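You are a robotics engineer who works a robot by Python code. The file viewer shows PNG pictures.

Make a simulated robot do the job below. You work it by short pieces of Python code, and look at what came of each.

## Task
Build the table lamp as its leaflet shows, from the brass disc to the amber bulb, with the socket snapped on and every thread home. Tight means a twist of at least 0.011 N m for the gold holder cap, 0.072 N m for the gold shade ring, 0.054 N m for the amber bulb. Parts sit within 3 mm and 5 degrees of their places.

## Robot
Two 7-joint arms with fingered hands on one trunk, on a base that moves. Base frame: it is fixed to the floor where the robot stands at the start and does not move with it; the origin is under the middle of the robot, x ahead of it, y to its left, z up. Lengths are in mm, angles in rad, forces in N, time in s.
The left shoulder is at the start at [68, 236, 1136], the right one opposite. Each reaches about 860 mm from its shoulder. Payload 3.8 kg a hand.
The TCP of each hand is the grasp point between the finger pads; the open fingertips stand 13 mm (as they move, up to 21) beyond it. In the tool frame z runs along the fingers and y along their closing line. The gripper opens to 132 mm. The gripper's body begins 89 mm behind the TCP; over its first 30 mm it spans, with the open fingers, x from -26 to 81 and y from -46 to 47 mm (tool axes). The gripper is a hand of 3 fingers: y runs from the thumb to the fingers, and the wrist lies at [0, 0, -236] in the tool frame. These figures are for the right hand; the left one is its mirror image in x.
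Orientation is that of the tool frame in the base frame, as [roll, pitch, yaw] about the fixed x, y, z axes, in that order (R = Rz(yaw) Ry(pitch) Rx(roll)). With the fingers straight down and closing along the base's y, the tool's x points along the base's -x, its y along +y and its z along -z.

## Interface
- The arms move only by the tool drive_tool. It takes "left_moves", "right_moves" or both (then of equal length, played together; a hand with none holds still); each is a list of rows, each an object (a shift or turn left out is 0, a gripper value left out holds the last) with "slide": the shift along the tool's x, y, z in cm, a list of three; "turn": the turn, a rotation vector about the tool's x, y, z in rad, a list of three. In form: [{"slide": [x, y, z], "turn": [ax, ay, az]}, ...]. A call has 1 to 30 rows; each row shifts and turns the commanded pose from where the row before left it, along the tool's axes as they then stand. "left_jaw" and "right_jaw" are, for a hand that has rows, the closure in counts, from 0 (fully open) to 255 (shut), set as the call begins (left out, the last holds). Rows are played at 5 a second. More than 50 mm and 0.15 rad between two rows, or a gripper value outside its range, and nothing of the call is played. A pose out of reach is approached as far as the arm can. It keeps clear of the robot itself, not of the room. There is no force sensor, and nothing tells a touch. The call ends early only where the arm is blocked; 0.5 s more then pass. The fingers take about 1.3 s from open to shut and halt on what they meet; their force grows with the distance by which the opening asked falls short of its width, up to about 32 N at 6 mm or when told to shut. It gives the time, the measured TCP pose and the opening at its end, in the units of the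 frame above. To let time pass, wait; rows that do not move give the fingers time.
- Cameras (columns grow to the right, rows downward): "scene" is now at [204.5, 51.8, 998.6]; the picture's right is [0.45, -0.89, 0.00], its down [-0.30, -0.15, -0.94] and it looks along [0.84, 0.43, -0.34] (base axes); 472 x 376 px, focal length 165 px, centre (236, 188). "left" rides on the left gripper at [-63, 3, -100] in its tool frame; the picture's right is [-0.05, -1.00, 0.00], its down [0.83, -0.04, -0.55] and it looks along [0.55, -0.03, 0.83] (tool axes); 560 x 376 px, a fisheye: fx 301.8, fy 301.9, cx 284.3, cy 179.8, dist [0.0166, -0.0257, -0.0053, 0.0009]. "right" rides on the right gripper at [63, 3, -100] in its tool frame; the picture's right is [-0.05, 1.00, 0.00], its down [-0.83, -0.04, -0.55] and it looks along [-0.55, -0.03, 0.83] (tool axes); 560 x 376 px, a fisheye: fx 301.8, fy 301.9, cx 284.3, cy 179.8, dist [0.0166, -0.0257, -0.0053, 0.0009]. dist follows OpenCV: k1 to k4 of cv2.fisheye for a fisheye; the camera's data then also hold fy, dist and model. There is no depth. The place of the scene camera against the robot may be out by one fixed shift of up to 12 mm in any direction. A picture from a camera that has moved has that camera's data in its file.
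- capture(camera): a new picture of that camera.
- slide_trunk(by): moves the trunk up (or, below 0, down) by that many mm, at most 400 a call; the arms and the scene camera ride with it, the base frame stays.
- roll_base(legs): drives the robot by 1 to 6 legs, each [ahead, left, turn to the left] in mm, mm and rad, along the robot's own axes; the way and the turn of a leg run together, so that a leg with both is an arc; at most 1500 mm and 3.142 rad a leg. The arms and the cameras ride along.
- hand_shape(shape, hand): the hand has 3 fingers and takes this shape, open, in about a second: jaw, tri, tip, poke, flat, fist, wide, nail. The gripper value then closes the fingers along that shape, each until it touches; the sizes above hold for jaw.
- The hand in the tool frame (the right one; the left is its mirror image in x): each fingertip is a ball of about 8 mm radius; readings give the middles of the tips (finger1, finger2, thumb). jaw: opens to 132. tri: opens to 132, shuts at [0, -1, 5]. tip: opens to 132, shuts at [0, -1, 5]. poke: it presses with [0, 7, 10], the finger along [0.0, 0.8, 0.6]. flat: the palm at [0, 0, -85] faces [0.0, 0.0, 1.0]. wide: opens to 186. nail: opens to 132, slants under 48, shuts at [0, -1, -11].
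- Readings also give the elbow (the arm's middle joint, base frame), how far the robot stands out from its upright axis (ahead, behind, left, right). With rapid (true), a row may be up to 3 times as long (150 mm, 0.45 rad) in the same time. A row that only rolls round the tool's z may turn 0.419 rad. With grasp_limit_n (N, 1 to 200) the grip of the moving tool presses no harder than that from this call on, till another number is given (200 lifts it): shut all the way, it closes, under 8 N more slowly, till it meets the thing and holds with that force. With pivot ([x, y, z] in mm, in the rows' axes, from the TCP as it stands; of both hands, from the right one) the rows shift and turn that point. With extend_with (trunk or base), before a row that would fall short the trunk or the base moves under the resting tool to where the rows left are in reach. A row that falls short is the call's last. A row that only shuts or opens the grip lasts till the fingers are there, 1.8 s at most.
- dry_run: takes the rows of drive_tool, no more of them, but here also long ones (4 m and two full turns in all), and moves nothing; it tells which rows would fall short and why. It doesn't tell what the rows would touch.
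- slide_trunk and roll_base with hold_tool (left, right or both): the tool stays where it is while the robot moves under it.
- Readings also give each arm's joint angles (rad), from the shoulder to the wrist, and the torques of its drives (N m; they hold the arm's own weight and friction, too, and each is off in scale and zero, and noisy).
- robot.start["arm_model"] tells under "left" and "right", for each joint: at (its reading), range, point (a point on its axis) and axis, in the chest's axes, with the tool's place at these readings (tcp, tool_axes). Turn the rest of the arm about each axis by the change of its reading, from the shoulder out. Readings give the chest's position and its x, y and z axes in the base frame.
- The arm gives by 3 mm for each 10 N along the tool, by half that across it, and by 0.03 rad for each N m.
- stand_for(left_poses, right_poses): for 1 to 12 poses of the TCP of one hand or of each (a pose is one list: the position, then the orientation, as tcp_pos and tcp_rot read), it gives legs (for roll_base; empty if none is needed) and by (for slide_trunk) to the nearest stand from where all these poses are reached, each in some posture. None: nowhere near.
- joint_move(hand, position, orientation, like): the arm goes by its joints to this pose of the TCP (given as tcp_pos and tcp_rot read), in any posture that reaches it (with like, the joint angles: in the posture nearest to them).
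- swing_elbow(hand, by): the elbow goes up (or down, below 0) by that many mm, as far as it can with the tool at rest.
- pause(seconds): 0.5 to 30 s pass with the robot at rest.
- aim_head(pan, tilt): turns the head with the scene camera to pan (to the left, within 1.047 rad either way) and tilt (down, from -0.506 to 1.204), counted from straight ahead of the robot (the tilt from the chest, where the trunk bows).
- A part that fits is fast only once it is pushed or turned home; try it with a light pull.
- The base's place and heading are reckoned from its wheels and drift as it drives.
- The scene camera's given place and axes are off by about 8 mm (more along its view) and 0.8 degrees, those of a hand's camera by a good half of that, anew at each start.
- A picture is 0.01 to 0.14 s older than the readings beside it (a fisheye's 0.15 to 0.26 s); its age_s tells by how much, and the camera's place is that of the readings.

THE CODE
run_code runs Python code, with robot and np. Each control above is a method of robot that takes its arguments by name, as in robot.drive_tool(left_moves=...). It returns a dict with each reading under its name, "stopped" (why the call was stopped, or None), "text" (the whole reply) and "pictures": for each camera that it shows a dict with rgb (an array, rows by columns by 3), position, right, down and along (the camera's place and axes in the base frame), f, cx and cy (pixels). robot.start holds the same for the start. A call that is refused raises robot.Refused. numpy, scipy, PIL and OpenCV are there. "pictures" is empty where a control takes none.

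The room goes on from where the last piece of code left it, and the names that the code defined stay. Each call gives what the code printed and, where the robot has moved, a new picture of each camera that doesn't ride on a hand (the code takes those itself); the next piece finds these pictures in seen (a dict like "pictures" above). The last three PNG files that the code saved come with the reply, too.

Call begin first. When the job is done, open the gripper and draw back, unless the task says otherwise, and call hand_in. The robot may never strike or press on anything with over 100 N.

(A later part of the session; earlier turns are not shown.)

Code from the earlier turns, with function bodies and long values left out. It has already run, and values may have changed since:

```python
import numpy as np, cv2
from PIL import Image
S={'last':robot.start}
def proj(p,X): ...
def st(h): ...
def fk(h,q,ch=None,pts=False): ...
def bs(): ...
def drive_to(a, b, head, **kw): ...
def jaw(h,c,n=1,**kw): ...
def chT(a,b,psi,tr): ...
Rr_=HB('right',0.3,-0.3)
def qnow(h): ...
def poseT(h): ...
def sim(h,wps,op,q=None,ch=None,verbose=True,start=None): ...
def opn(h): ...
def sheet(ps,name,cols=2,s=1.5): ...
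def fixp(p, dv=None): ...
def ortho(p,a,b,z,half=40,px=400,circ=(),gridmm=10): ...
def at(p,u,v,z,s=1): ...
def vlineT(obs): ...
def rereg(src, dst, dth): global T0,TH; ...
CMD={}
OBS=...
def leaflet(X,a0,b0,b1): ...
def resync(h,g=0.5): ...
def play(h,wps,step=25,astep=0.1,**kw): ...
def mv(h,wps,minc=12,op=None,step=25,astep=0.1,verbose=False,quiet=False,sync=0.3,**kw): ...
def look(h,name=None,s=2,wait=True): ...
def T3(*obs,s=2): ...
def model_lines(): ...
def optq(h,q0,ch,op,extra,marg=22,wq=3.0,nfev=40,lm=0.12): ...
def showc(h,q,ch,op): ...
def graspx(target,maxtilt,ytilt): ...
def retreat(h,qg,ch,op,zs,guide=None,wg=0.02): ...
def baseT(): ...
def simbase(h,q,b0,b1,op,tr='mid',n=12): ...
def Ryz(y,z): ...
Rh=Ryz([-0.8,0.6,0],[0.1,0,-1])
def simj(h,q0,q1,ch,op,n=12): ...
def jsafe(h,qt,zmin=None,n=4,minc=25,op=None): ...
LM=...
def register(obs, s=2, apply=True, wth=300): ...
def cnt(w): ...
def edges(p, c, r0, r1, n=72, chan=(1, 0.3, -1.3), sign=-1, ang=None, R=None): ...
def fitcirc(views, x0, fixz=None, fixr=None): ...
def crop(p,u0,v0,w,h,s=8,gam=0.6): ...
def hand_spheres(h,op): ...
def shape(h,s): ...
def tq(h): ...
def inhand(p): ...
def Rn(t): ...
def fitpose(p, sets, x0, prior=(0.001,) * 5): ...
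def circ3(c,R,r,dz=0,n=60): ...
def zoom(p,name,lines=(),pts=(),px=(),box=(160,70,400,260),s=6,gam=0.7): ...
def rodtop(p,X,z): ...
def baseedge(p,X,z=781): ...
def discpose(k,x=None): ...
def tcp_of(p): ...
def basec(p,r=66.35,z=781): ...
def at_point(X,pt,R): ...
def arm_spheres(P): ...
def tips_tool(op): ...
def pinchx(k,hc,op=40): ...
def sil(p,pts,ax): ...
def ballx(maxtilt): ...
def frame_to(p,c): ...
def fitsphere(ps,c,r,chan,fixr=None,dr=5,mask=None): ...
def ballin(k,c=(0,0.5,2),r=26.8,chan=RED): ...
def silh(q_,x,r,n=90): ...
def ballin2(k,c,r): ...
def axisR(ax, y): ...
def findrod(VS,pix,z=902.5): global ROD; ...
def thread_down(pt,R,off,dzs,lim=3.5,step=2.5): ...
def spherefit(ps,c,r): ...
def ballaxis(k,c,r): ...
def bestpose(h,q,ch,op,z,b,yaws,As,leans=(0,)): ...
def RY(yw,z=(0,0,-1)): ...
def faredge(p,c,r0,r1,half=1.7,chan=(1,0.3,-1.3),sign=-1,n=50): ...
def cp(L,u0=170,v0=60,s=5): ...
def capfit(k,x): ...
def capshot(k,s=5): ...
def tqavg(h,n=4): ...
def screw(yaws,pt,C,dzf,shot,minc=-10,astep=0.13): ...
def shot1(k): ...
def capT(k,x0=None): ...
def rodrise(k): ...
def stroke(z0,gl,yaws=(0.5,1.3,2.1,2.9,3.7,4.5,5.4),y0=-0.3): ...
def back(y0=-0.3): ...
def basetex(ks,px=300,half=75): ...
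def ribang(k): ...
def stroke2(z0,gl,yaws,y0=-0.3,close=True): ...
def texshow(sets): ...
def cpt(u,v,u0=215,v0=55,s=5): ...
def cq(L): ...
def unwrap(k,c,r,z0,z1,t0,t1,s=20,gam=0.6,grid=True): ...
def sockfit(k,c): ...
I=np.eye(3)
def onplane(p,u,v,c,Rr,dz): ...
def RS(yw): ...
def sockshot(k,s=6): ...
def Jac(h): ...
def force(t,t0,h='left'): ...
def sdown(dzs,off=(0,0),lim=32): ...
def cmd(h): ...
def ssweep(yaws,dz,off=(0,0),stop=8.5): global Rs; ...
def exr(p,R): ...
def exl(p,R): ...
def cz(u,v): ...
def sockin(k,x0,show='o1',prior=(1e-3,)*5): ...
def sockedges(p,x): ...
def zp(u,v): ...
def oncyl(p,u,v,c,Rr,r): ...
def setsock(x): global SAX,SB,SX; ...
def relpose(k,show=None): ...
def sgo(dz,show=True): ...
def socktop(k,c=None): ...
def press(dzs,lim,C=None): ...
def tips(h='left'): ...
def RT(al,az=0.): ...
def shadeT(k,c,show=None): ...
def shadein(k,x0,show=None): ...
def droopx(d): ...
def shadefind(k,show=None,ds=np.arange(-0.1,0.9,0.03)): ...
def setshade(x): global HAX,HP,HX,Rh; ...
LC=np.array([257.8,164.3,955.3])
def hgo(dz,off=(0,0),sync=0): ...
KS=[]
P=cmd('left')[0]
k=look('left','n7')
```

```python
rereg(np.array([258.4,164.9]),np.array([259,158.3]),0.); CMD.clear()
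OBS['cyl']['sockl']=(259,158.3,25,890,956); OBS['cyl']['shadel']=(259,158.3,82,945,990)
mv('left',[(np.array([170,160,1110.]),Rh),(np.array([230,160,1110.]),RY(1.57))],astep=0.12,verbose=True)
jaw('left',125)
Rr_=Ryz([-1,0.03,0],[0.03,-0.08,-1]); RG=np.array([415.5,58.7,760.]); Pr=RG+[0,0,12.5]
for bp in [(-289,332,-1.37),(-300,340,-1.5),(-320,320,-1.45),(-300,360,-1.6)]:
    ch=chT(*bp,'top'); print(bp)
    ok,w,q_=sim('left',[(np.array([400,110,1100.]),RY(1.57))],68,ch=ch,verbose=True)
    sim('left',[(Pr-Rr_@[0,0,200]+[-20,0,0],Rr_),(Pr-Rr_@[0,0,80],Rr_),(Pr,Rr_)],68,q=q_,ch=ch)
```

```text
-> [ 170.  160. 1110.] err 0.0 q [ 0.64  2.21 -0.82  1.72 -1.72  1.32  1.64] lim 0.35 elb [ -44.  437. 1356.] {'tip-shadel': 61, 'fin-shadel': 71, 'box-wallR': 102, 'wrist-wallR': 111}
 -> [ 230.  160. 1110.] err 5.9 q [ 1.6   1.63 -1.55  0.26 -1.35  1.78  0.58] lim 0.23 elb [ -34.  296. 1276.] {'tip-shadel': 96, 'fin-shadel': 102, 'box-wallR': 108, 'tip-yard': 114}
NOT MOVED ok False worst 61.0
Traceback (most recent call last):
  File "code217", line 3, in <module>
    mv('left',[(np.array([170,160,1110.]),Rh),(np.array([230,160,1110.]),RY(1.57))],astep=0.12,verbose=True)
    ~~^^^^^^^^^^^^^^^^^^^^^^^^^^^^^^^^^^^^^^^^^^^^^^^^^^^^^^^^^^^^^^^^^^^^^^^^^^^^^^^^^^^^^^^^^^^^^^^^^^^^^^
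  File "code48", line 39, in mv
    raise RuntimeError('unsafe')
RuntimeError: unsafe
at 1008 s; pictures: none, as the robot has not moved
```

```python
mv('left',[(np.array([140,160,1115.]),Rh)],astep=0.12)
b_=baseT(); drive_to(-440,b_[1],b_[2]); CMD.clear()
mv('left',[(np.array([290,235,1110.]),RY(1.57))],astep=0.12,verbose=True,sync=0.6)
jaw('left',125)
Rr_=Ryz([-1,0.03,0],[0.03,-0.08,-1]); RG=np.array([415.5,58.7,760.]); Pr=RG+[0,0,12.5]
for bp in [(-289,332,-1.37),(-300,340,-1.5),(-320,320,-1.45),(-300,360,-1.6)]:
    ch=chT(*bp,'top'); print(bp,fk('left',qnow('left'),ch)[0])
    ok,w,q_=sim('left',[(np.array([400,110,1100.]),RY(1.57))],68,ch=ch,verbose=True)
    sim('left',[(Pr-Rr_@[0,0,200]+[-20,0,0],Rr_),(Pr-Rr_@[0,0,80],Rr_),(Pr,Rr_)],68,q=q_,ch=ch)
```

```text
left at [ 139.9  160.6 1114.1] err [-0.1  0.6 -0.9] [2. 2. 1.] w 30.7 q [ 0.71  2.23 -0.82  1.82 -1.73  1.39  1.7 ] dq 0.05 {'box-wallR': 107, 'tip-shadel': 110} 
base tab [-435.508  450.565] head -1.59 chest [-434.332  466.787 1182.2  ] bow 0.135 out [329.0, 280.0, 739.0, 661.0] trunk [-479.0, 3.0] stop None
 -> [ 290.  235. 1110.] err 0.0 q [ 0.92  2.21 -1.16  1.2  -0.98  1.54  0.91] lim 0.35 elb [  87.  455. 1340.] {'tip-shadel': 99, 'fin-shadel': 103, 'box-wallR': 115, 'fin-yard': 121}
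left at [ 288.1  232.8 1110. ] err [-1.9 -2.2  0. ] [-2.  5.  3.] w 31.0 q [ 0.9   2.21 -1.14  1.21 -0.97  1.53  0.92] dq 0.02 {'tip-yard': 106, 'tip-shadel': 108} 
(-289, 332, -1.37) [ 463.205  281.585 1118.446]
 -> [ 400.  110. 1100.] err 0.0 q [ 1.01  1.81 -0.76  1.26 -1.36  1.76  1.18] lim 0.25 elb [ 262.  368. 1276.] {'box-wallR': 62, 'wrist-wallR': 74, 'ring-wallR': 80, 'body-wallR': 82}
 -> [390.  75. 972.] err 0.0 q [ 0.8   1.76 -0.87  1.41 -1.33  1.32  1.24] lim 0.69 elb [ 268.  367. 1249.] {'fin-shadel': 11, 'tip-shadel': 24, 'box-wallR': 35, 'body-wallR': 55}
 -> [413.  65. 852.] err 0.0 q [ 0.71  1.54 -0.94  1.2  -1.4   1.14  1.15] lim 0.86 elb [ 273.  334. 1183.] {'fin-shadel': 8, 'tip-shadel': 30, 'box-wallR': 33, 'fin-three': 49}
 -> [416.  59. 772.] err 0.0 q [ 0.68  1.37 -0.98  1.02 -1.44  1.05  1.09] lim 0.96 elb [ 264.  309. 1131.] {'body-three': 18, 'box-wallR': 19, 'cam-three': 20, 'fin-table': 22}
(-300, 340, -1.5) [ 439.322  192.499 1118.446]
 -> [ 400.  110. 1100.] err 0.0 q [ 0.89  2.04 -0.93  1.27 -1.14  1.6   1.09] lim 0.41 elb [ 238.  361. 1316.] {'box-wallR': 62, 'wrist-wallR': 74, 'ring-wallR': 80, 'body-wallR': 82}
 -> [390.  75. 972.] err 0.0 q [ 0.78  1.97 -1.12  1.43 -1.11  1.15  1.14] lim 0.6 elb [ 247.  346. 1294.] {'fin-shadel': 11, 'tip-shadel': 24, 'box-wallR': 35, 'body-wallR': 55}
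 -> [413.  65. 852.] err 0.0 q [ 0.69  1.73 -1.2   1.23 -1.12  0.96  1.06] lim 0.84 elb [ 261.  306. 1226.] {'fin-shadel': 8, 'tip-shadel': 30, 'box-wallR': 33, 'fin-three': 49}
 -> [416.  59. 772.] err 0.0 q [ 0.65  1.54 -1.23  1.05 -1.13  0.88  1.  ] lim 1.02 elb [ 259.  281. 1169.] {'body-three': 18, 'box-wallR': 19, 'cam-three': 20, 'fin-table': 22}
(-320, 320, -1.45) [ 425.77   209.634 1118.446]
 -> [ 400.  110. 1100.] err 0.0 q [ 0.92  1.96 -0.88  1.18 -1.22  1.66  1.03] lim 0.35 elb [ 224.  349. 1301.] {'box-wallR': 62, 'wrist-wallR': 74, 'ring-wallR': 80, 'body-wallR': 82}
 -> [390.  75. 972.] err 0.0 q [ 0.77  1.91 -1.05  1.35 -1.14  1.2   1.08] lim 0.66 elb [ 231.  341. 1280.] {'fin-shadel': 11, 'tip-shadel': 24, 'box-wallR': 35, 'body-wallR': 55}
 -> [413.  65. 852.] err 0.0 q [ 0.68  1.67 -1.12  1.14 -1.16  1.03  0.99] lim 0.9 elb [ 243.  303. 1209.] {'fin-shadel': 8, 'tip-shadel': 30, 'box-wallR': 33, 'fin-three': 49}
 -> [416.  59. 772.] err 0.0 q [ 0.65  1.47 -1.15  0.94 -1.17  0.95  0.93] lim 0.91 elb [ 238.  277. 1152.] {'body-three': 18, 'box-wallR': 19, 'cam-three': 20, 'fin-table': 22}
(-300, 360, -1.6) [ 420.903  139.427 1118.446]
 -> [ 400.  110. 1100.] err 0.0 q [ 0.88  2.16 -1.08  1.28 -1.03  1.52  1.04] lim 0.4 elb [ 227.  354. 1337.] {'box-wallR': 62, 'wrist-wallR': 74, 'ring-wallR': 80, 'body-wallR': 82}
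 -> [390.  75. 972.] err 0.0 q [ 0.82  2.07 -1.29  1.44 -1.    1.07  1.09] lim 0.5 elb [ 239.  334. 1312.] {'fin-shadel': 11, 'tip-shadel': 24, 'box-wallR': 35, 'body-wallR': 55}
 -> [413.  65. 852.] err 0.0 q [ 0.72  1.82 -1.4   1.24 -0.95  0.87  0.99] lim 0.75 elb [ 255.  288. 1246.] {'fin-shadel': 8, 'tip-shadel': 30, 'box-wallR': 33, 'fin-three': 49}
 -> [416.  59. 772.] err 0.0 q [ 0.66  1.62 -1.43  1.06 -0.9   0.78  0.92] lim 0.94 elb [ 255.  260. 1188.] {'body-three': 18, 'box-wallR': 19, 'cam-three': 20, 'fin-table': 22}
at 1014 s; pictures: scene
```

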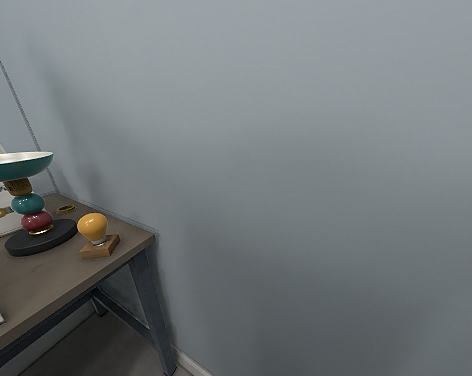

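```python
drive_to(-312,345,-1.55); CMD.clear(); st('left')
mv('left',[(np.array([400,110,1100.]),RY(1.57))],sync=0.6,verbose=True)
k=look('left','p0')
print(proj(k,[LM['ring'],LM['BR'],LM['TR'],[259,158.3,955.3]])*2)
```

```text
base tab [-316.056  342.813] head -1.55 chest [-313.522  360.661 1181.5  ] bow 0.135 out [280.0, 280.0, 801.0, 662.0] trunk [-479.0, 3.0] stop None
left tcp [ 864.6  107.7 1108.7] tab [ 417.731  157.518 1108.7  ] rpy [-3.14   0.    -1.167] w 66.7 q [ 0.895  2.215 -1.141  1.213 -0.976  1.529  0.922] elb [ 209.  369. 1341.] stop None t 1016.2
 -> [ 400.  110. 1100.] err 0.0 q [ 0.89  2.12 -1.02  1.22 -1.06  1.56  1.01] lim 0.45 elb [ 218.  347. 1325.] {'box-wallR': 62, 'wrist-wallR': 74, 'ring-wallR': 80, 'body-wallR': 82}
left at [ 399.7  110.4 1101.1] err [-0.3  0.4  1.1] [ 3.  1. -1.] w 66.7 q [ 0.88  2.12 -1.01  1.23 -1.06  1.56  1.  ] dq 0.01 {'box-wallR': 63, 'wrist-wallR': 75} 
[[583.482 161.11 ]
 [544.826  91.15 ]
 [949.544 246.346]
 [238.801  52.781]]
at 1018 s; pictures: scene, p0.png
```

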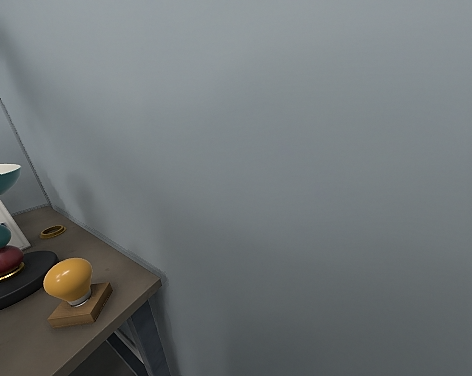

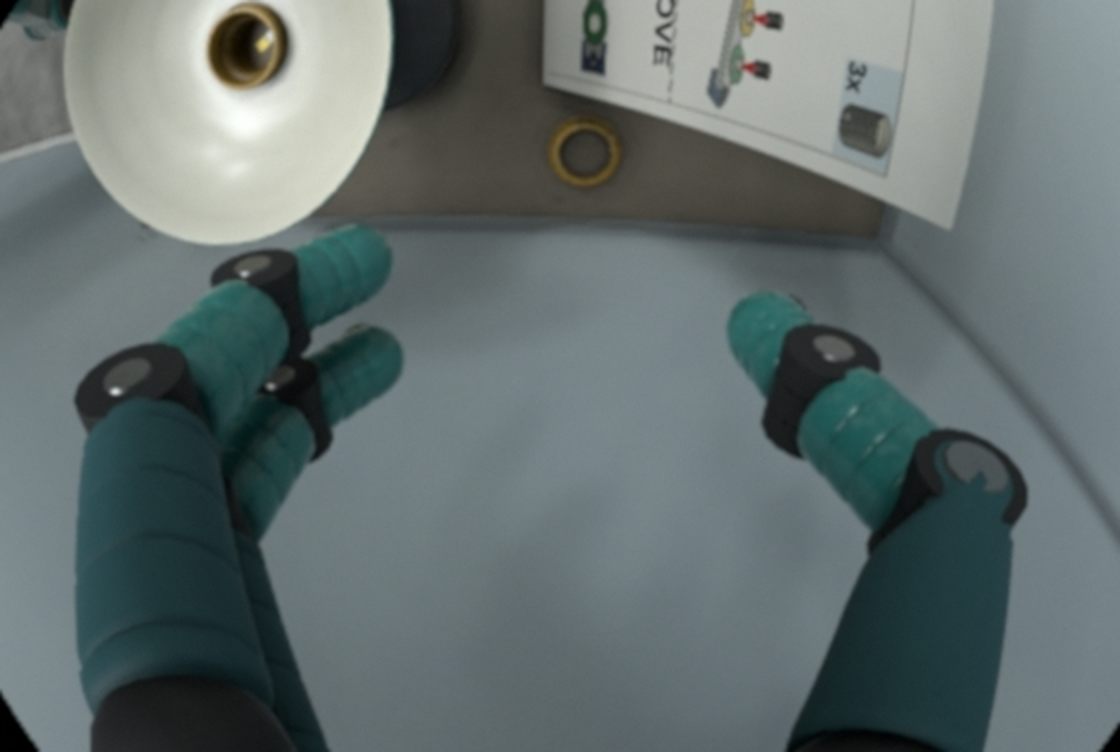

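```python
LM['sock']=(259,158.3,955.3)
register([(k,'ring',584,153),(k,'BR',543,83),(k,'TR',950,228),(k,'sock',245,45)])
print('wall foot',[at(k,u,v,760,2).round(1) for u,v in [(400,216),(600,220),(800,232)]])
Rr_=Ryz([-1,0.03,0],[0.02,-0.05,-1])
mv('left',[(np.array([410,85,1050.]),Rr_),(np.array([412,70,960.]),Rr_)],verbose=True,sync=0.5)
RV=[look('left','p1')]
```

```text
shift [-1.736  5.706  0.01 ] res px [-0.4  0.4  0.4  0.5  1.3  0.1 -4.9 -0.3  0.2]
wall foot [array([274.5,   4.5, 760. ]), array([431.2,   4.1, 760. ]), array([595.1,   5.4, 760. ])]
 -> [ 410.   85. 1050.] err 0.0 q [ 0.86  2.08 -1.11  1.25 -1.02  1.37  0.99] lim 0.49 elb [ 228.  336. 1315.] {'box-wallR': 42, 'wrist-wallR': 61, 'tip-shadel': 61, 'ring-wallR': 62}
 -> [412.  70. 960.] err 0.0 q [ 0.79  1.96 -1.21  1.26 -1.01  1.16  1.  ] lim 0.6 elb [ 239.  313. 1285.] {'fin-shadel': 27, 'box-wallR': 27, 'tip-shadel': 45, 'fin-three': 45}
left at [413.7  67.7 958.1] err [ 1.7 -2.3 -1.9] [-1. -5.  4.] w 66.7 q [ 0.76  1.96 -1.18  1.25 -1.01  1.16  1.  ] dq 0.03 {'box-wallR': 27, 'fin-shadel': 28}
at 1020 s; pictures: scene, p1.png
```

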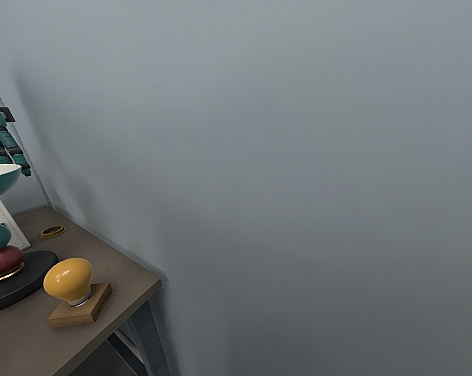

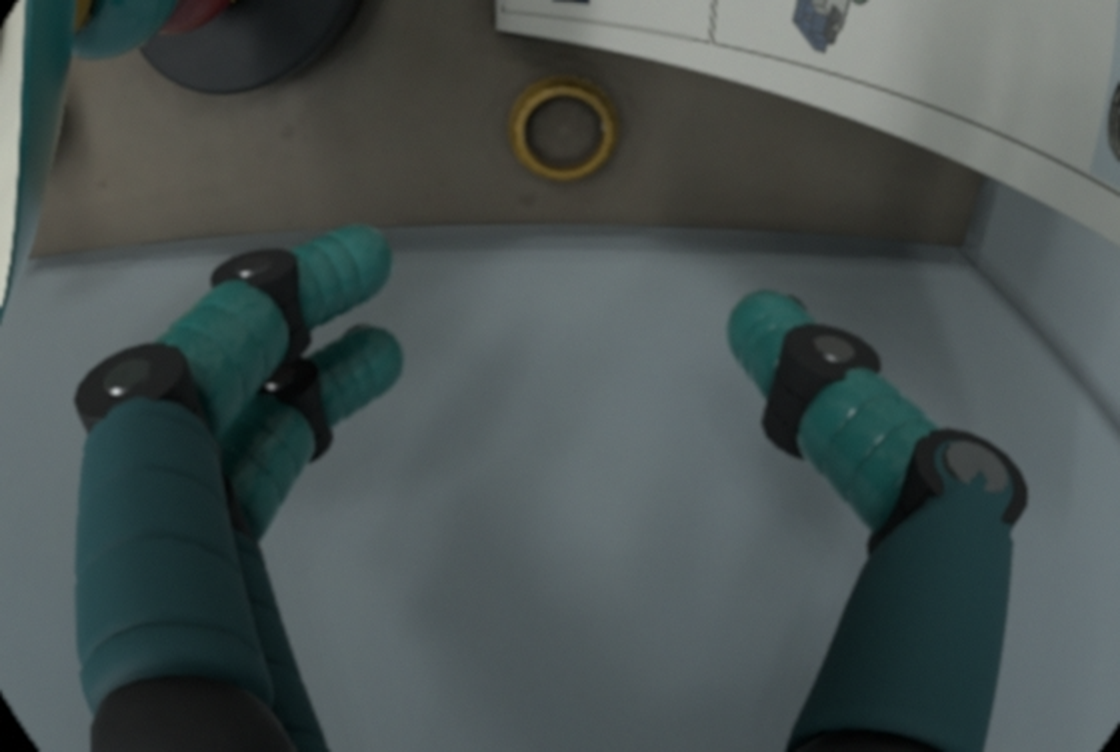

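```python
mv('left',[(np.array([414,64,860.]),Rr_)],verbose=True,sync=0.4); RV.append(look('left'))
mv('left',[(np.array([415,61,812.]),Rr_)],verbose=True,sync=0.4); RV.append(look('left','p2'))
k=RV[-1]; uv=proj(k,[415.5,58.7,768])[0].astype(int); Image.fromarray(crop(k,uv[0]-70,uv[1]-70,140,140,8,0.55)).save('o1.png')
c=np.array([415.5,58.7,772])
for it in range(3):
    vi=[(k,edges(k,c,17,22,n=72,chan=(1,0.5,-1.3),sign=1)) for k in RV]; xi,e=fitcirc(vi,[*c,19.5]); c=xi[:3]
print(xi,e,uv)
```

```text
-> [414.  64. 860.] err 0.0 q [ 0.68  1.79 -1.26  1.19 -1.    0.98  0.98] lim 0.77 elb [ 249.  286. 1235.] {'box-wallR': 21, 'fin-three': 32, 'tip-three': 39, 'wrist-wallR': 40}
left at [413.   62.7 859.5] err [-1.  -1.3 -0.5] [-1. -5.  4.] w 66.7 q [ 0.66  1.79 -1.24  1.19 -1.01  0.98  0.99] dq 0.02 {'box-wallR': 21, 'fin-three': 32} 
 -> [415.  61. 812.] err 0.0 q [ 0.64  1.69 -1.26  1.1  -1.01  0.92  0.96] lim 0.88 elb [ 250.  273. 1203.] {'box-wallR': 18, 'body-three': 31, 'fin-three': 34, 'wrist-wallR': 37}
left at [415.1  61.9 812.3] err [0.1 0.9 0.3] [-4.  8.  3.] w 66.7 q [ 0.62  1.69 -1.25  1.1  -0.99  0.92  0.95] dq 0.02 {'box-wallR': 21, 'body-three': 29} 
[416.721  57.837 774.075  18.709] 0.34 [282 122]
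at 1023 s; pictures: scene, p2.png, o1.png
```

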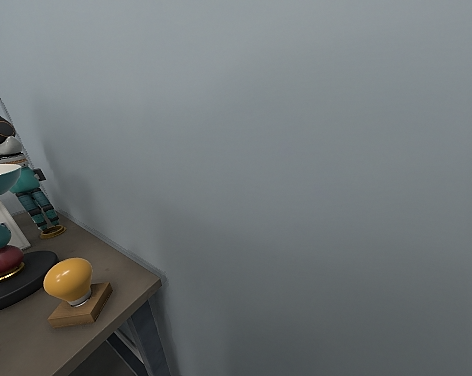

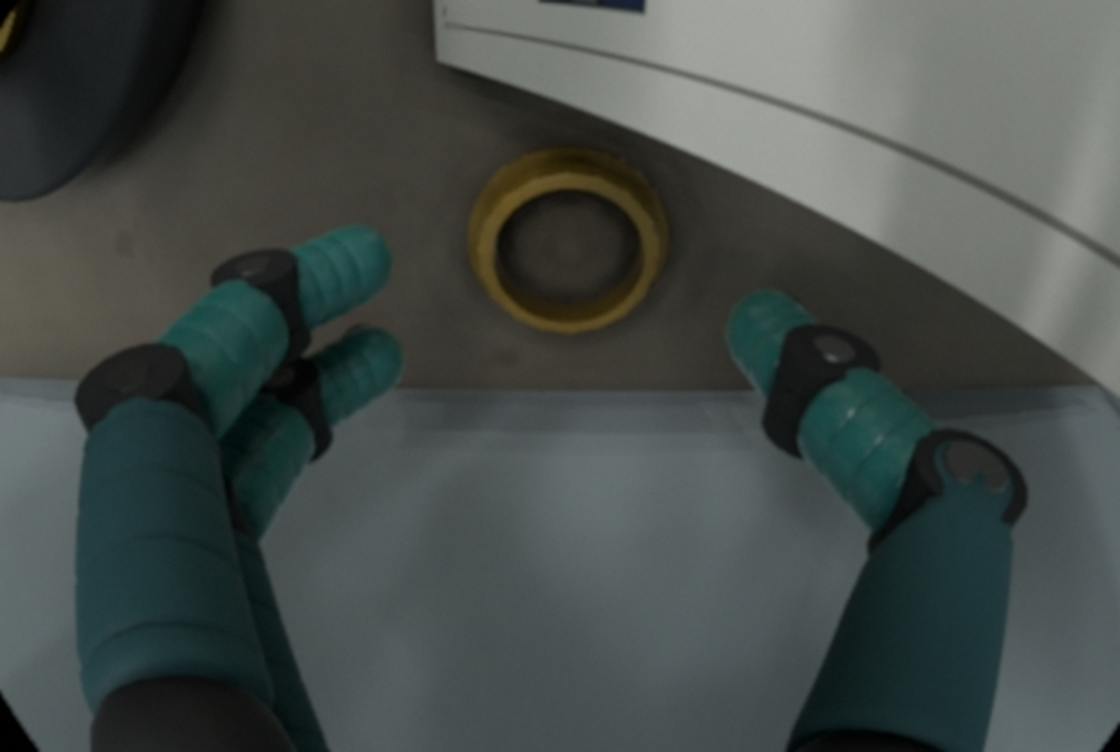

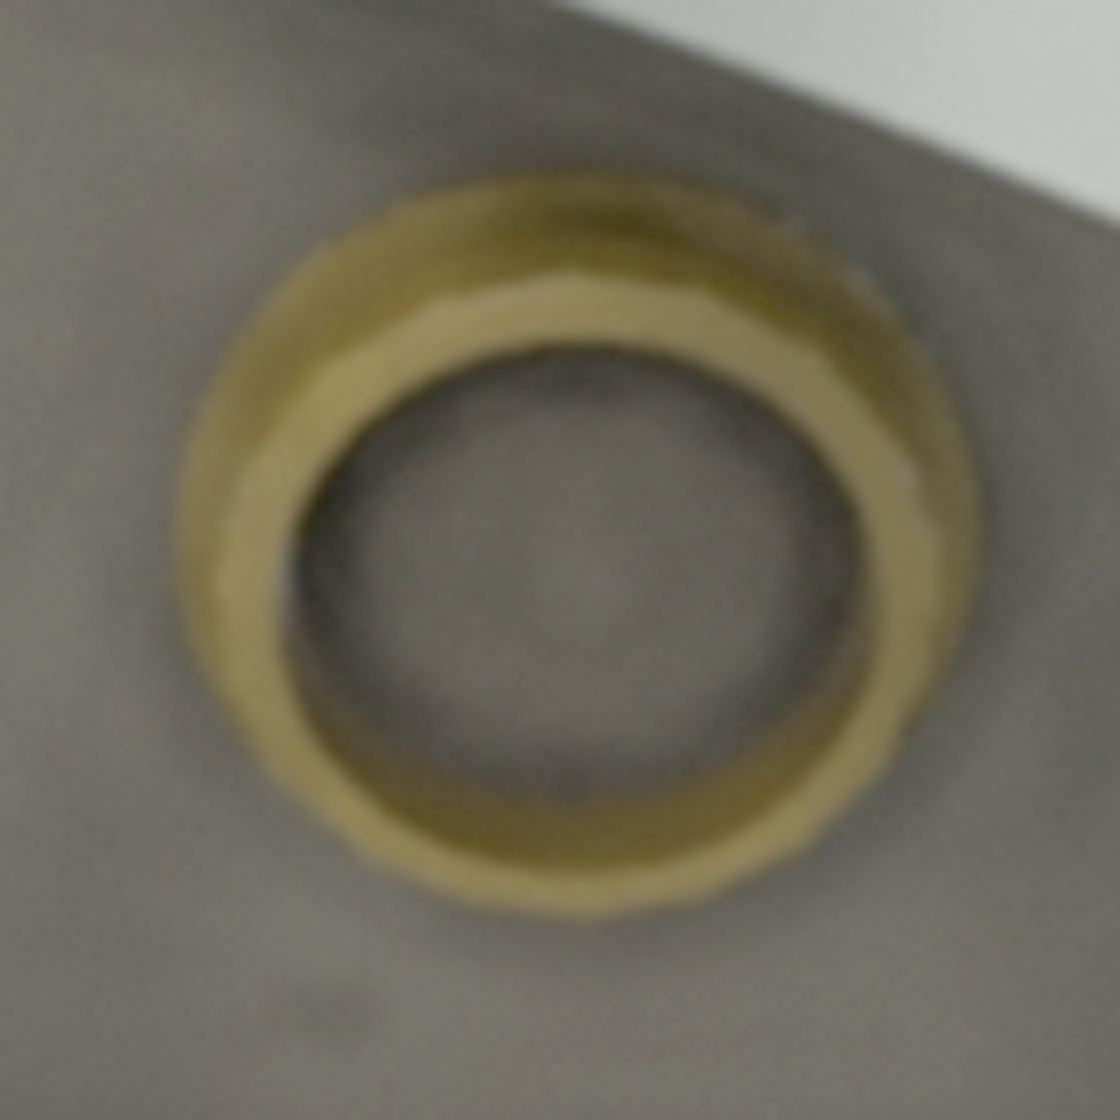

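```python
mv('left',[(np.array([416.5,59.5,790.]),Rr_)],step=8,sync=0.4); RV.append(look('left'))
c=np.array([416.7,57.8,774])
for it in range(3):
    vi=[(k,edges(k,c,17,21,n=72,chan=(1,1,-0.8),sign=1)) for k in RV[1:]]; xi,e=fitcirc(vi,[*c,19]); c=xi[:3]
print('inner top',xi,e)
vo=[(k,edges(k,c,21,24.5,n=96,chan=(1,1,-0.8),sign=-1)) for k in RV[1:]]; print('outer top',fitcirc(vo,[*c,22.7]))
def nearang(k,c): return np.arctan2(*(k['position'][:2]-c[:2])[::-1])
vf=[(k,edges(k,[c[0],c[1],761.5],25,30,n=60,ang=(nearang(k,c)-1.5,nearang(k,c)+1.5))) for k in RV[1:]]; print('flange',fitcirc(vf,[c[0],c[1],761.5,27]))
vb=[(k,edges(k,[c[0],c[1],760],16,21,n=40,sign=1,ang=(nearang(k,c)+np.pi-0.9,nearang(k,c)+np.pi+0.9))) for k in RV[2:]]; print('inner bottom',fitcirc(vb,[c[0],c[1],760,19],fixr=xi[3]))
k=RV[-1]; zoom(k,'o1',lines=[circ3(c,I,xi[3]),circ3(c,I,22.7),circ3([c[0],c[1],761.5],I,27),circ3([c[0],c[1],760],I,xi[3])],box=(200,70,370,225),s=7,gam=0.55)
```

```text
left at [416.4  59.9 791.3] err [-0.1  0.4  1.3] [ 0. -1. -7.] w 66.7 q [ 0.67  1.64 -1.33  1.05 -0.98  0.89  0.92] dq 0.07 {'box-wallR': 16, 'body-three': 26} 
inner top [416.522  55.812 769.64   19.486] 0.13
outer top (array([416.569,  55.799, 768.757,  23.318]), np.float64(0.19))
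flange (array([416.527,  55.155, 758.416,  27.727]), np.float64(0.16))
inner bottom (array([416.648,  53.849, 757.137,  19.486]), np.float64(0.19))
at 1025 s; pictures: scene, o1.png
```

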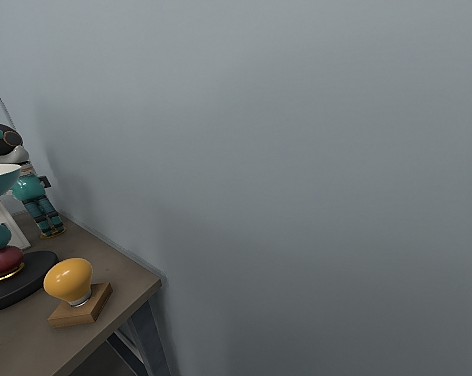

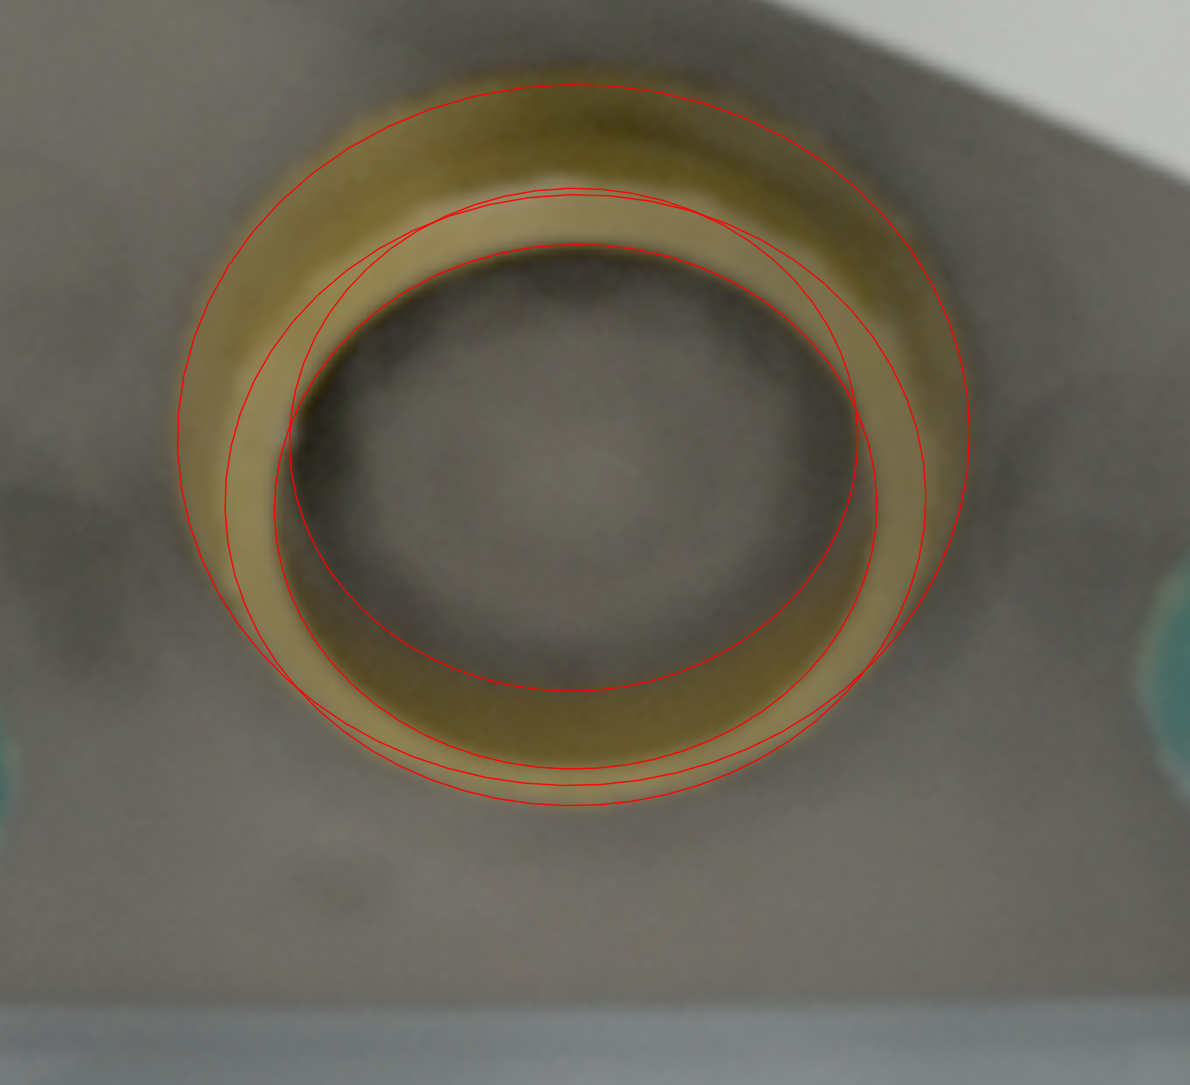

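```python
RG=np.array([416.5,56.0,760.]); Rr_=Ryz([-1,0.03,0],[0.01,-0.035,-1]); print(tips())
def tgt(z): return at_point([RG[0],RG[1],z],np.array([0.7,0,4.5]),Rr_)
mv('left',[(tgt(778),Rr_)],step=5,sync=0.3,minc=8)
TQ0=tqavg('left',3)[0]
for z in [772,770,768.5,767.3,766]:
    mv('left',[(tgt(z),Rr_)],step=3,sync=0,minc=5,quiet=True); F=force(tq('left'),TQ0); P,Rm=poseT('left'); print(z,(P+Rm@[0.7,0,4.5]).round(1),F[:3].round(1))
    if F[2]<-1.8: break
KPRE=look('left','p3')
def ringin(k,x0,show='o1',prior=(1e-3,)*5,bottom=True):
    p=inhand(k); x=np.array(x0,float)
    for it in range(4):
        Rr=Rn(x[3:5]); w=2.2 if it<2 else 1.3
        e1=edges(p,x[:3],19.4-w,19.4+w,n=72,chan=(1,1,-0.8),sign=1,R=Rr)
        e2=edges(p,x[:3]+RNG['fl'][1]*Rr[:,2],27.5-w,27.5+w,n=40,R=Rr,ang=(np.radians(140),np.radians(240)))
        e3=edges(p,x[:3]+RNG['ib'][1]*Rr[:,2],19.4-w,19.4+w,n=24,R=Rr,sign=1,ang=(-0.7,0.7))
        x,e=fitpose(p,[(e1,19.4,0),(e2,*RNG['fl'])]+([(e3,*RNG['ib'])] if bottom else []),x,prior=prior)
    Rr=Rn(x[3:5])
    if show: zoom(p,show,lines=[circ3(x[:3],Rr,19.4),circ3(x[:3],Rr,*RNG['fl']),circ3(x[:3],Rr,*RNG['ib'])],px=np.r_[e1[:,:2],e2[:,:2],e3[:,:2]],box=(190,70,380,240),s=5,gam=0.6)
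    return x,e
RNG={'fl':(27.6,9.5),'ib':(19.4,10.)}
P,Rm=tcp_of(KPRE); dn=Rm.T@[0,0,-1.]; x0=np.r_[Rm.T@(RG+[0,0,10]-P),-dn[1],dn[0]]; print(x0); print(ringin(KPRE,x0))
```

```text
{'left_fingertips': [[-11.9, 41.2, 5.6], [12.3, 40.9, 4.8], [0.0, -42.8, 3.6]]}
left at [414.6  55.2 784. ] err [-1.9 -1.7  1.5] [-3.  1. -1.] w 66.7 q [ 0.68  1.6  -1.33  1.   -0.98  0.92  0.92] dq 0.01 {'box-wallR': 11, 'cam-three': 25} 
772 [416.9  55.2 773.8] [ 0.5 -0.3 -1.7]
770 [417.5  56.  772. ] [-0.1 -0.2 -1.1]
768.5 [417.6  56.  771.7] [ 0.1 -0.4 -4.3]
[-0.822 -0.055  4.92  -0.009 -0.036]
(array([ 0.117, -0.208,  5.071, -0.018, -0.02 ]), np.float64(0.1))
at 1030 s; pictures: scene, p3.png, o1.png
```

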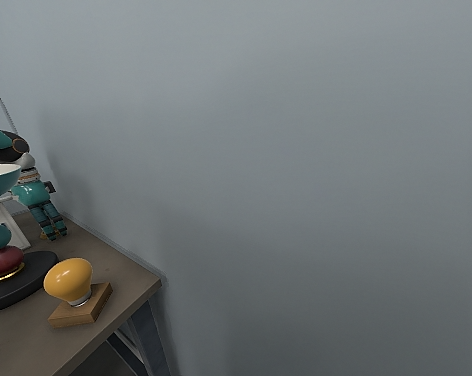

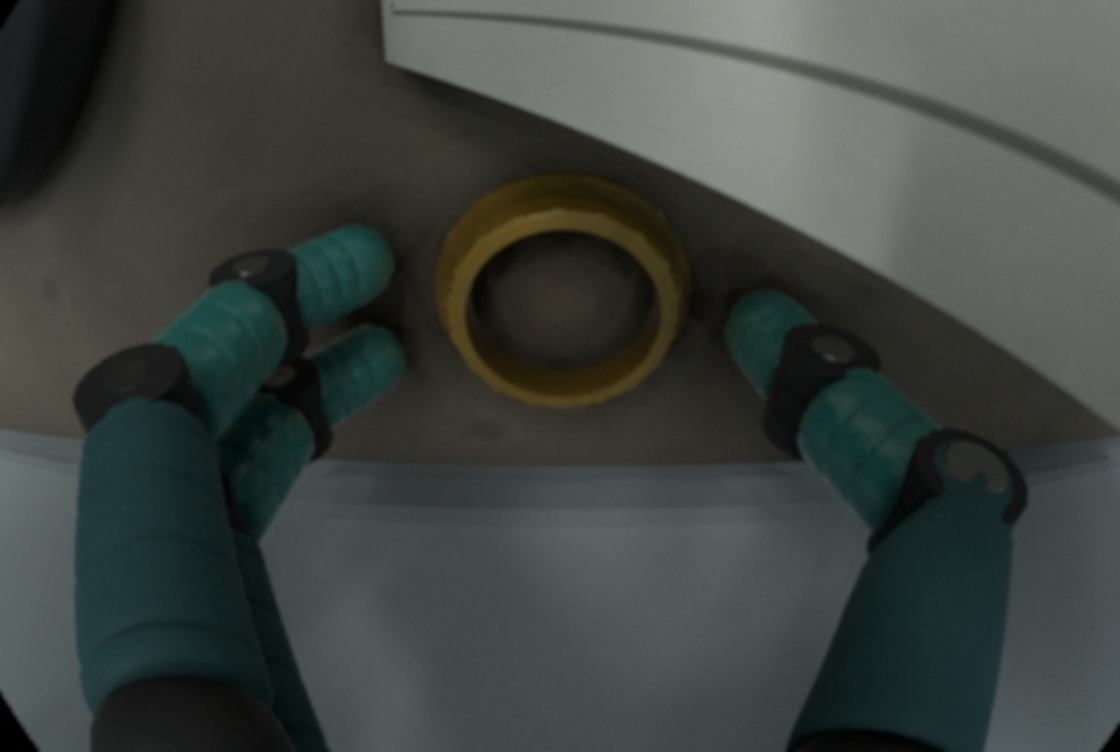

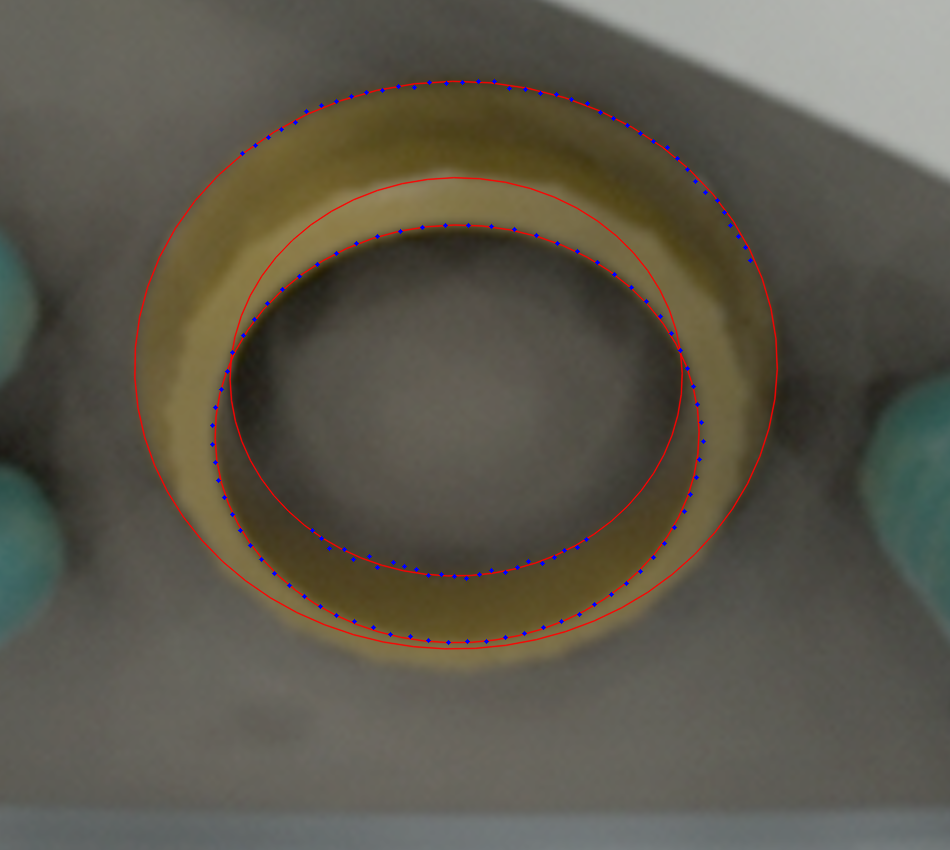

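```python
XR0=ringin(KPRE,x0,None)[0]
jaw('left',255,n=5,grasp_limit_n=6); print(S['last']['left_grip_width'],tips(),force(tq('left'),TQ0)[:3].round(1))
k1=look('left'); xr,e=ringin(k1,XR0,None); print(xr,e)
mv('left',[(tgt(774),Rr_),(tgt(780),Rr_)],step=3,sync=0,minc=5)
k2=look('left','p4'); xr,e=ringin(k2,xr,'o1'); print(xr,e,tips())
for i in range(2):
    mv('left',[(tgt(792),Rr_),(tgt(779),Rr_)],step=12,sync=0,minc=5,quiet=True); kk=look('left'); xr,e=ringin(kk,xr,'o1'); print(xr,e,S['last']['left_grip_width'])
```

```text
40.1 {'left_fingertips': [[-12.0, 29.6, 5.6], [12.2, 27.7, 5.1], [0.1, -29.4, 4.2]]} [ 2.1 -0.9 -5.7]
[-0.145  1.926  4.425  0.01  -0.013] 0.1
left at [417.1  55.8 785.1] err [ 0.6 -1.   0.6] [-1.  0. -0.] w 40.1 q [ 0.68  1.59 -1.32  0.99 -0.98  0.92  0.91] dq 0.01 {'box-wallR': 11, 'cam-three': 25} 
[-0.456  1.9    3.823  0.015 -0.012] 0.1 {'left_fingertips': [[-12.0, 29.6, 5.6], [12.2, 27.7, 5.1], [-0.4, -28.2, 4.3]]}
[-0.315  1.891  4.067  0.011 -0.006] 0.11 40.1
[-0.323  1.895  4.108  0.006 -0.009] 0.1 40.1
at 1037 s; pictures: scene, p4.png, o1.png
```

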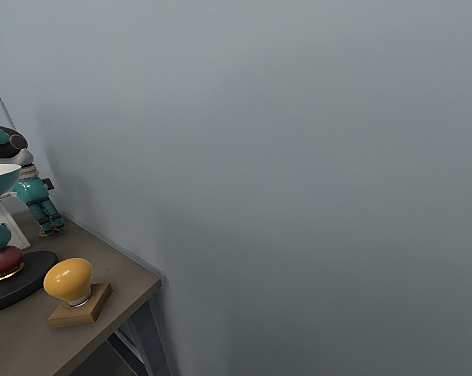

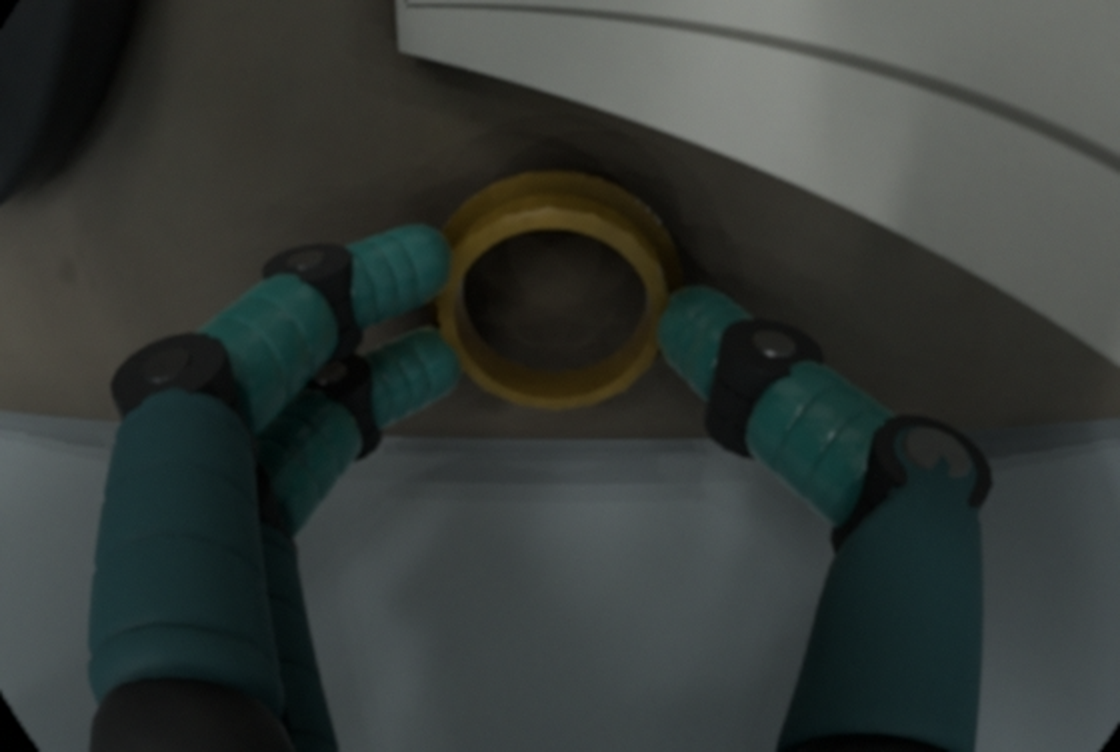

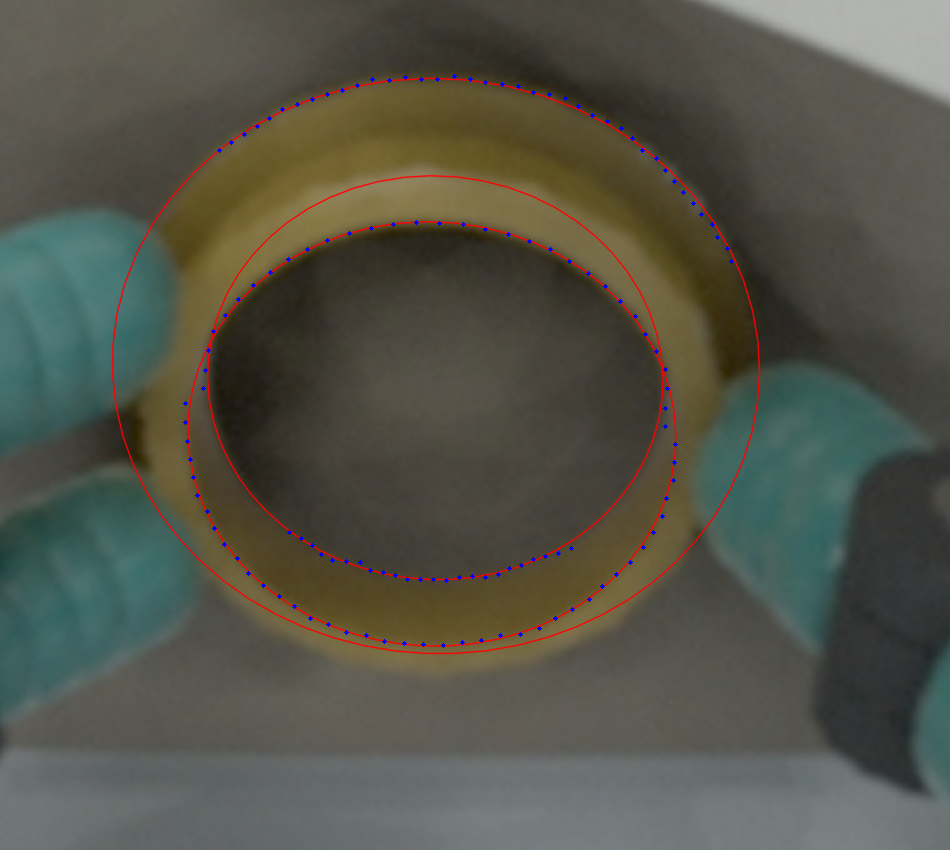

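```python
import inspect
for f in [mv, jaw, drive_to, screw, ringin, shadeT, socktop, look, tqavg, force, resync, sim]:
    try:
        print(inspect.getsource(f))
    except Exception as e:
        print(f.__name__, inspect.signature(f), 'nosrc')
st()
```

```text
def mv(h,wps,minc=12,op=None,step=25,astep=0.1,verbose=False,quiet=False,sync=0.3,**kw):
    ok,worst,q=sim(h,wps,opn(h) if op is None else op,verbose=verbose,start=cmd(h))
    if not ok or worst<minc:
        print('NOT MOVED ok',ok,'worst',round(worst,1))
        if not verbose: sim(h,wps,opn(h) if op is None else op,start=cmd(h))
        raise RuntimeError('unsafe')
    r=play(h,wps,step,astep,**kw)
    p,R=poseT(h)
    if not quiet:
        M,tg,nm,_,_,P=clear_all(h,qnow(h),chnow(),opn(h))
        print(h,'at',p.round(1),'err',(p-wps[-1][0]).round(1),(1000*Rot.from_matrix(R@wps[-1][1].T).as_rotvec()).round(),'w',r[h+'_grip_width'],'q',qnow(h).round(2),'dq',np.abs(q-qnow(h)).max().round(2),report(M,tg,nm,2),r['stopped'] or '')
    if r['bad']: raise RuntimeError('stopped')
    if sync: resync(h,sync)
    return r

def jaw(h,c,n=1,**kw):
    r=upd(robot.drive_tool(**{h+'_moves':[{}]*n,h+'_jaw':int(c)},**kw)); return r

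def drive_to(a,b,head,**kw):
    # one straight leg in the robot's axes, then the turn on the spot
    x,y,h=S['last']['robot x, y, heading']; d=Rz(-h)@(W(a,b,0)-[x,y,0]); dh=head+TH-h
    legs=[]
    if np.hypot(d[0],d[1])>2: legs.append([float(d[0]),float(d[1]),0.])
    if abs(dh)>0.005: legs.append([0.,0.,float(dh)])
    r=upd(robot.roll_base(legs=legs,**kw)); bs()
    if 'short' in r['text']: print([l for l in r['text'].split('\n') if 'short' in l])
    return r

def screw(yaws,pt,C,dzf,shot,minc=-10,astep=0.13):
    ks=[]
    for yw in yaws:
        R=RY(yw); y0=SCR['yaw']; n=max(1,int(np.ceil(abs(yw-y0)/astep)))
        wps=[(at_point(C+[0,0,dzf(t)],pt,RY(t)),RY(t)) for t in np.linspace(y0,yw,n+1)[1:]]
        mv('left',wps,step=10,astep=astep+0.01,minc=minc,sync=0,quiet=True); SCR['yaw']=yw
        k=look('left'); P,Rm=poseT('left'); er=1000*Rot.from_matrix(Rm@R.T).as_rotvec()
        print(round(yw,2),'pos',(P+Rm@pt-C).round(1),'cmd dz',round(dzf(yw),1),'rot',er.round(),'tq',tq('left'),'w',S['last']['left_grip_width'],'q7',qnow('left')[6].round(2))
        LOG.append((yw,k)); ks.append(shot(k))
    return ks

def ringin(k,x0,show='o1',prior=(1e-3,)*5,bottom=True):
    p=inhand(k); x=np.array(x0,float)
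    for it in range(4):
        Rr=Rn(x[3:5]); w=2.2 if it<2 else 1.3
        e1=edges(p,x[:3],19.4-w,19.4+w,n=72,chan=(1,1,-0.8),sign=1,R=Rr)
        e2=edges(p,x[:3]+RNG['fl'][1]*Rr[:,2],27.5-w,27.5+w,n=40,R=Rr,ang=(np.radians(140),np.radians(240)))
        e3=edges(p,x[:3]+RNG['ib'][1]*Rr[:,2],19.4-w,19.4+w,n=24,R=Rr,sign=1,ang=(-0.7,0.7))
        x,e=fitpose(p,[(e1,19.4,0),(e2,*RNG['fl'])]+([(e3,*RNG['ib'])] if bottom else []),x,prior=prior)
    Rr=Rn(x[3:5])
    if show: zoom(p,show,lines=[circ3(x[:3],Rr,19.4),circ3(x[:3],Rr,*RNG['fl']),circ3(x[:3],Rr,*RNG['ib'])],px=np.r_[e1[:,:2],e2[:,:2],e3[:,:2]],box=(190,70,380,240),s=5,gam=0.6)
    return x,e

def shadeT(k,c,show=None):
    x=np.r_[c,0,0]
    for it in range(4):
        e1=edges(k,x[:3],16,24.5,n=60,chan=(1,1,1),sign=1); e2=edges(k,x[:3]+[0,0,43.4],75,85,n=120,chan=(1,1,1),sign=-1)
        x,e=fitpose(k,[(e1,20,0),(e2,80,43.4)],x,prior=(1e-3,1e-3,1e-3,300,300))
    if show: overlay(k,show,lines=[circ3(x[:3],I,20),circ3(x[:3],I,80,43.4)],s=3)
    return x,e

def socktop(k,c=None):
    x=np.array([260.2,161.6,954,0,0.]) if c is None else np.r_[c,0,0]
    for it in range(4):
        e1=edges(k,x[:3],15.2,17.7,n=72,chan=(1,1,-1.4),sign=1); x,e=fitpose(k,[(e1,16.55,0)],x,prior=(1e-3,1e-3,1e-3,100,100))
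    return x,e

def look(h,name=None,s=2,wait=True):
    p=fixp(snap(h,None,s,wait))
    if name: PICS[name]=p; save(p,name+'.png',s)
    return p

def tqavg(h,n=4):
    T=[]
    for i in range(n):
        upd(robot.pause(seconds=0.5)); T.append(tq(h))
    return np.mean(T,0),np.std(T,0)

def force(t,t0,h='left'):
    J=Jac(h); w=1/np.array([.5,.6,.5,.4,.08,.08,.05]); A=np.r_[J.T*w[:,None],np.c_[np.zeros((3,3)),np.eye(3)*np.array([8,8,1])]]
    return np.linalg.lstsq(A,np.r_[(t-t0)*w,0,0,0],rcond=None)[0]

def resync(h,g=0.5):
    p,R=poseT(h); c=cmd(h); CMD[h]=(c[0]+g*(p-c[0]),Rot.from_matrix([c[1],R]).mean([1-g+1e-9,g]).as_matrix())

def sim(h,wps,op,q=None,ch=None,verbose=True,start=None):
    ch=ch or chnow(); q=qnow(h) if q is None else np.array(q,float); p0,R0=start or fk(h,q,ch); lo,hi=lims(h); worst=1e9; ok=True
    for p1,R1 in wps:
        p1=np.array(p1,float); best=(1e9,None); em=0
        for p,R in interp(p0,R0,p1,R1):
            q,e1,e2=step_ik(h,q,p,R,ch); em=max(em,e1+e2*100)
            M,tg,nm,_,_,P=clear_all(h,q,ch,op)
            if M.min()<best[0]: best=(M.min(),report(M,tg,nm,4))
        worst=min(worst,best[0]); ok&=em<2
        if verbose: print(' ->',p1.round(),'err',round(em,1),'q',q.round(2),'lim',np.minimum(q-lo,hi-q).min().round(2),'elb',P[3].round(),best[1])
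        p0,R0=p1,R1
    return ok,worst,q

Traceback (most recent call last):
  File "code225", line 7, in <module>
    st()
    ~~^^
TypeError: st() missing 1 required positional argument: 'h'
at 1037 s; pictures: none, as the robot has not moved
```

```python
st('left'); bs(); print(poseT('left'), cmd('left'))
Rup=Ryz([-1,0.03,0],[0.02,-0.05,-1])
wps=[(np.array([415,61,812.]),Rr_),(np.array([414,64,860.]),Rr_),(np.array([412,70,960.]),Rup),(np.array([410,85,1050.]),Rup),(np.array([400,110,1100.]),Rup)]
sim('left',wps,opn('left'),start=cmd('left'))
```

```text
left tcp [896.6  17.9 783.9] tab [416.944  56.322 783.9  ] rpy [-3.131 -0.035 -1.234] w 40.1 q [ 0.67   1.592 -1.316  0.986 -0.979  0.925  0.909] elb [ 246.  257. 1176.] stop None t 1037.3
base tab [-312.437  344.152] head -1.56 chest [-310.151  361.71  1181.   ] bow 0.134 out [342.0, 280.0, 792.0, 662.0] trunk [-479.0, 3.0] stop None
(array([416.944,  56.322, 783.9  ]), array([[-0.032, -0.999,  0.009],
       [-0.999,  0.032, -0.035],
       [ 0.035, -0.011, -0.999]])) (array([416.476,  56.857, 783.473]), array([[-0.03 , -1.   ,  0.01 ],
       [-0.999,  0.03 , -0.035],
       [ 0.035, -0.011, -0.999]]))
 -> [415.  61. 812.] err 0.0 q [ 0.68  1.67 -1.31  1.07 -0.99  0.94  0.94] lim 0.89 elb [ 248.  267. 1201.] {'box-wallR': 15, 'body-three': 28, 'tip-three': 31, 'wrist-wallR': 31}
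 -> [414.  64. 860.] err 0.0 q [ 0.72  1.78 -1.29  1.16 -0.99  1.01  0.96] lim 0.79 elb [ 248.  282. 1233.] {'box-wallR': 18, 'wrist-wallR': 34, 'fin-three': 35, 'tip-three': 35}
 -> [412.  70. 960.] err 0.0 q [ 0.8   1.96 -1.22  1.26 -1.01  1.16  0.99] lim 0.6 elb [ 238.  312. 1284.] {'box-wallR': 21, 'fin-three': 32, 'tip-three': 37, 'wrist-wallR': 38}
 -> [ 410.   85. 1050.] err 0.0 q [ 0.87  2.08 -1.12  1.25 -1.03  1.37  0.98] lim 0.49 elb [ 227.  335. 1314.] {'box-wallR': 30, 'fin-shadel': 35, 'wrist-wallR': 48, 'ring-wallR': 49}
 -> [ 400.  110. 1100.] err 0.0 q [ 0.89  2.19 -1.08  1.3  -1.    1.46  0.97] lim 0.38 elb [ 214.  360. 1337.] {'box-wallR': 49, 'wrist-wallR': 67, 'ring-wallR': 68, 'body-wallR': 69}
at 1037 s; pictures: none, as the robot has not moved
```

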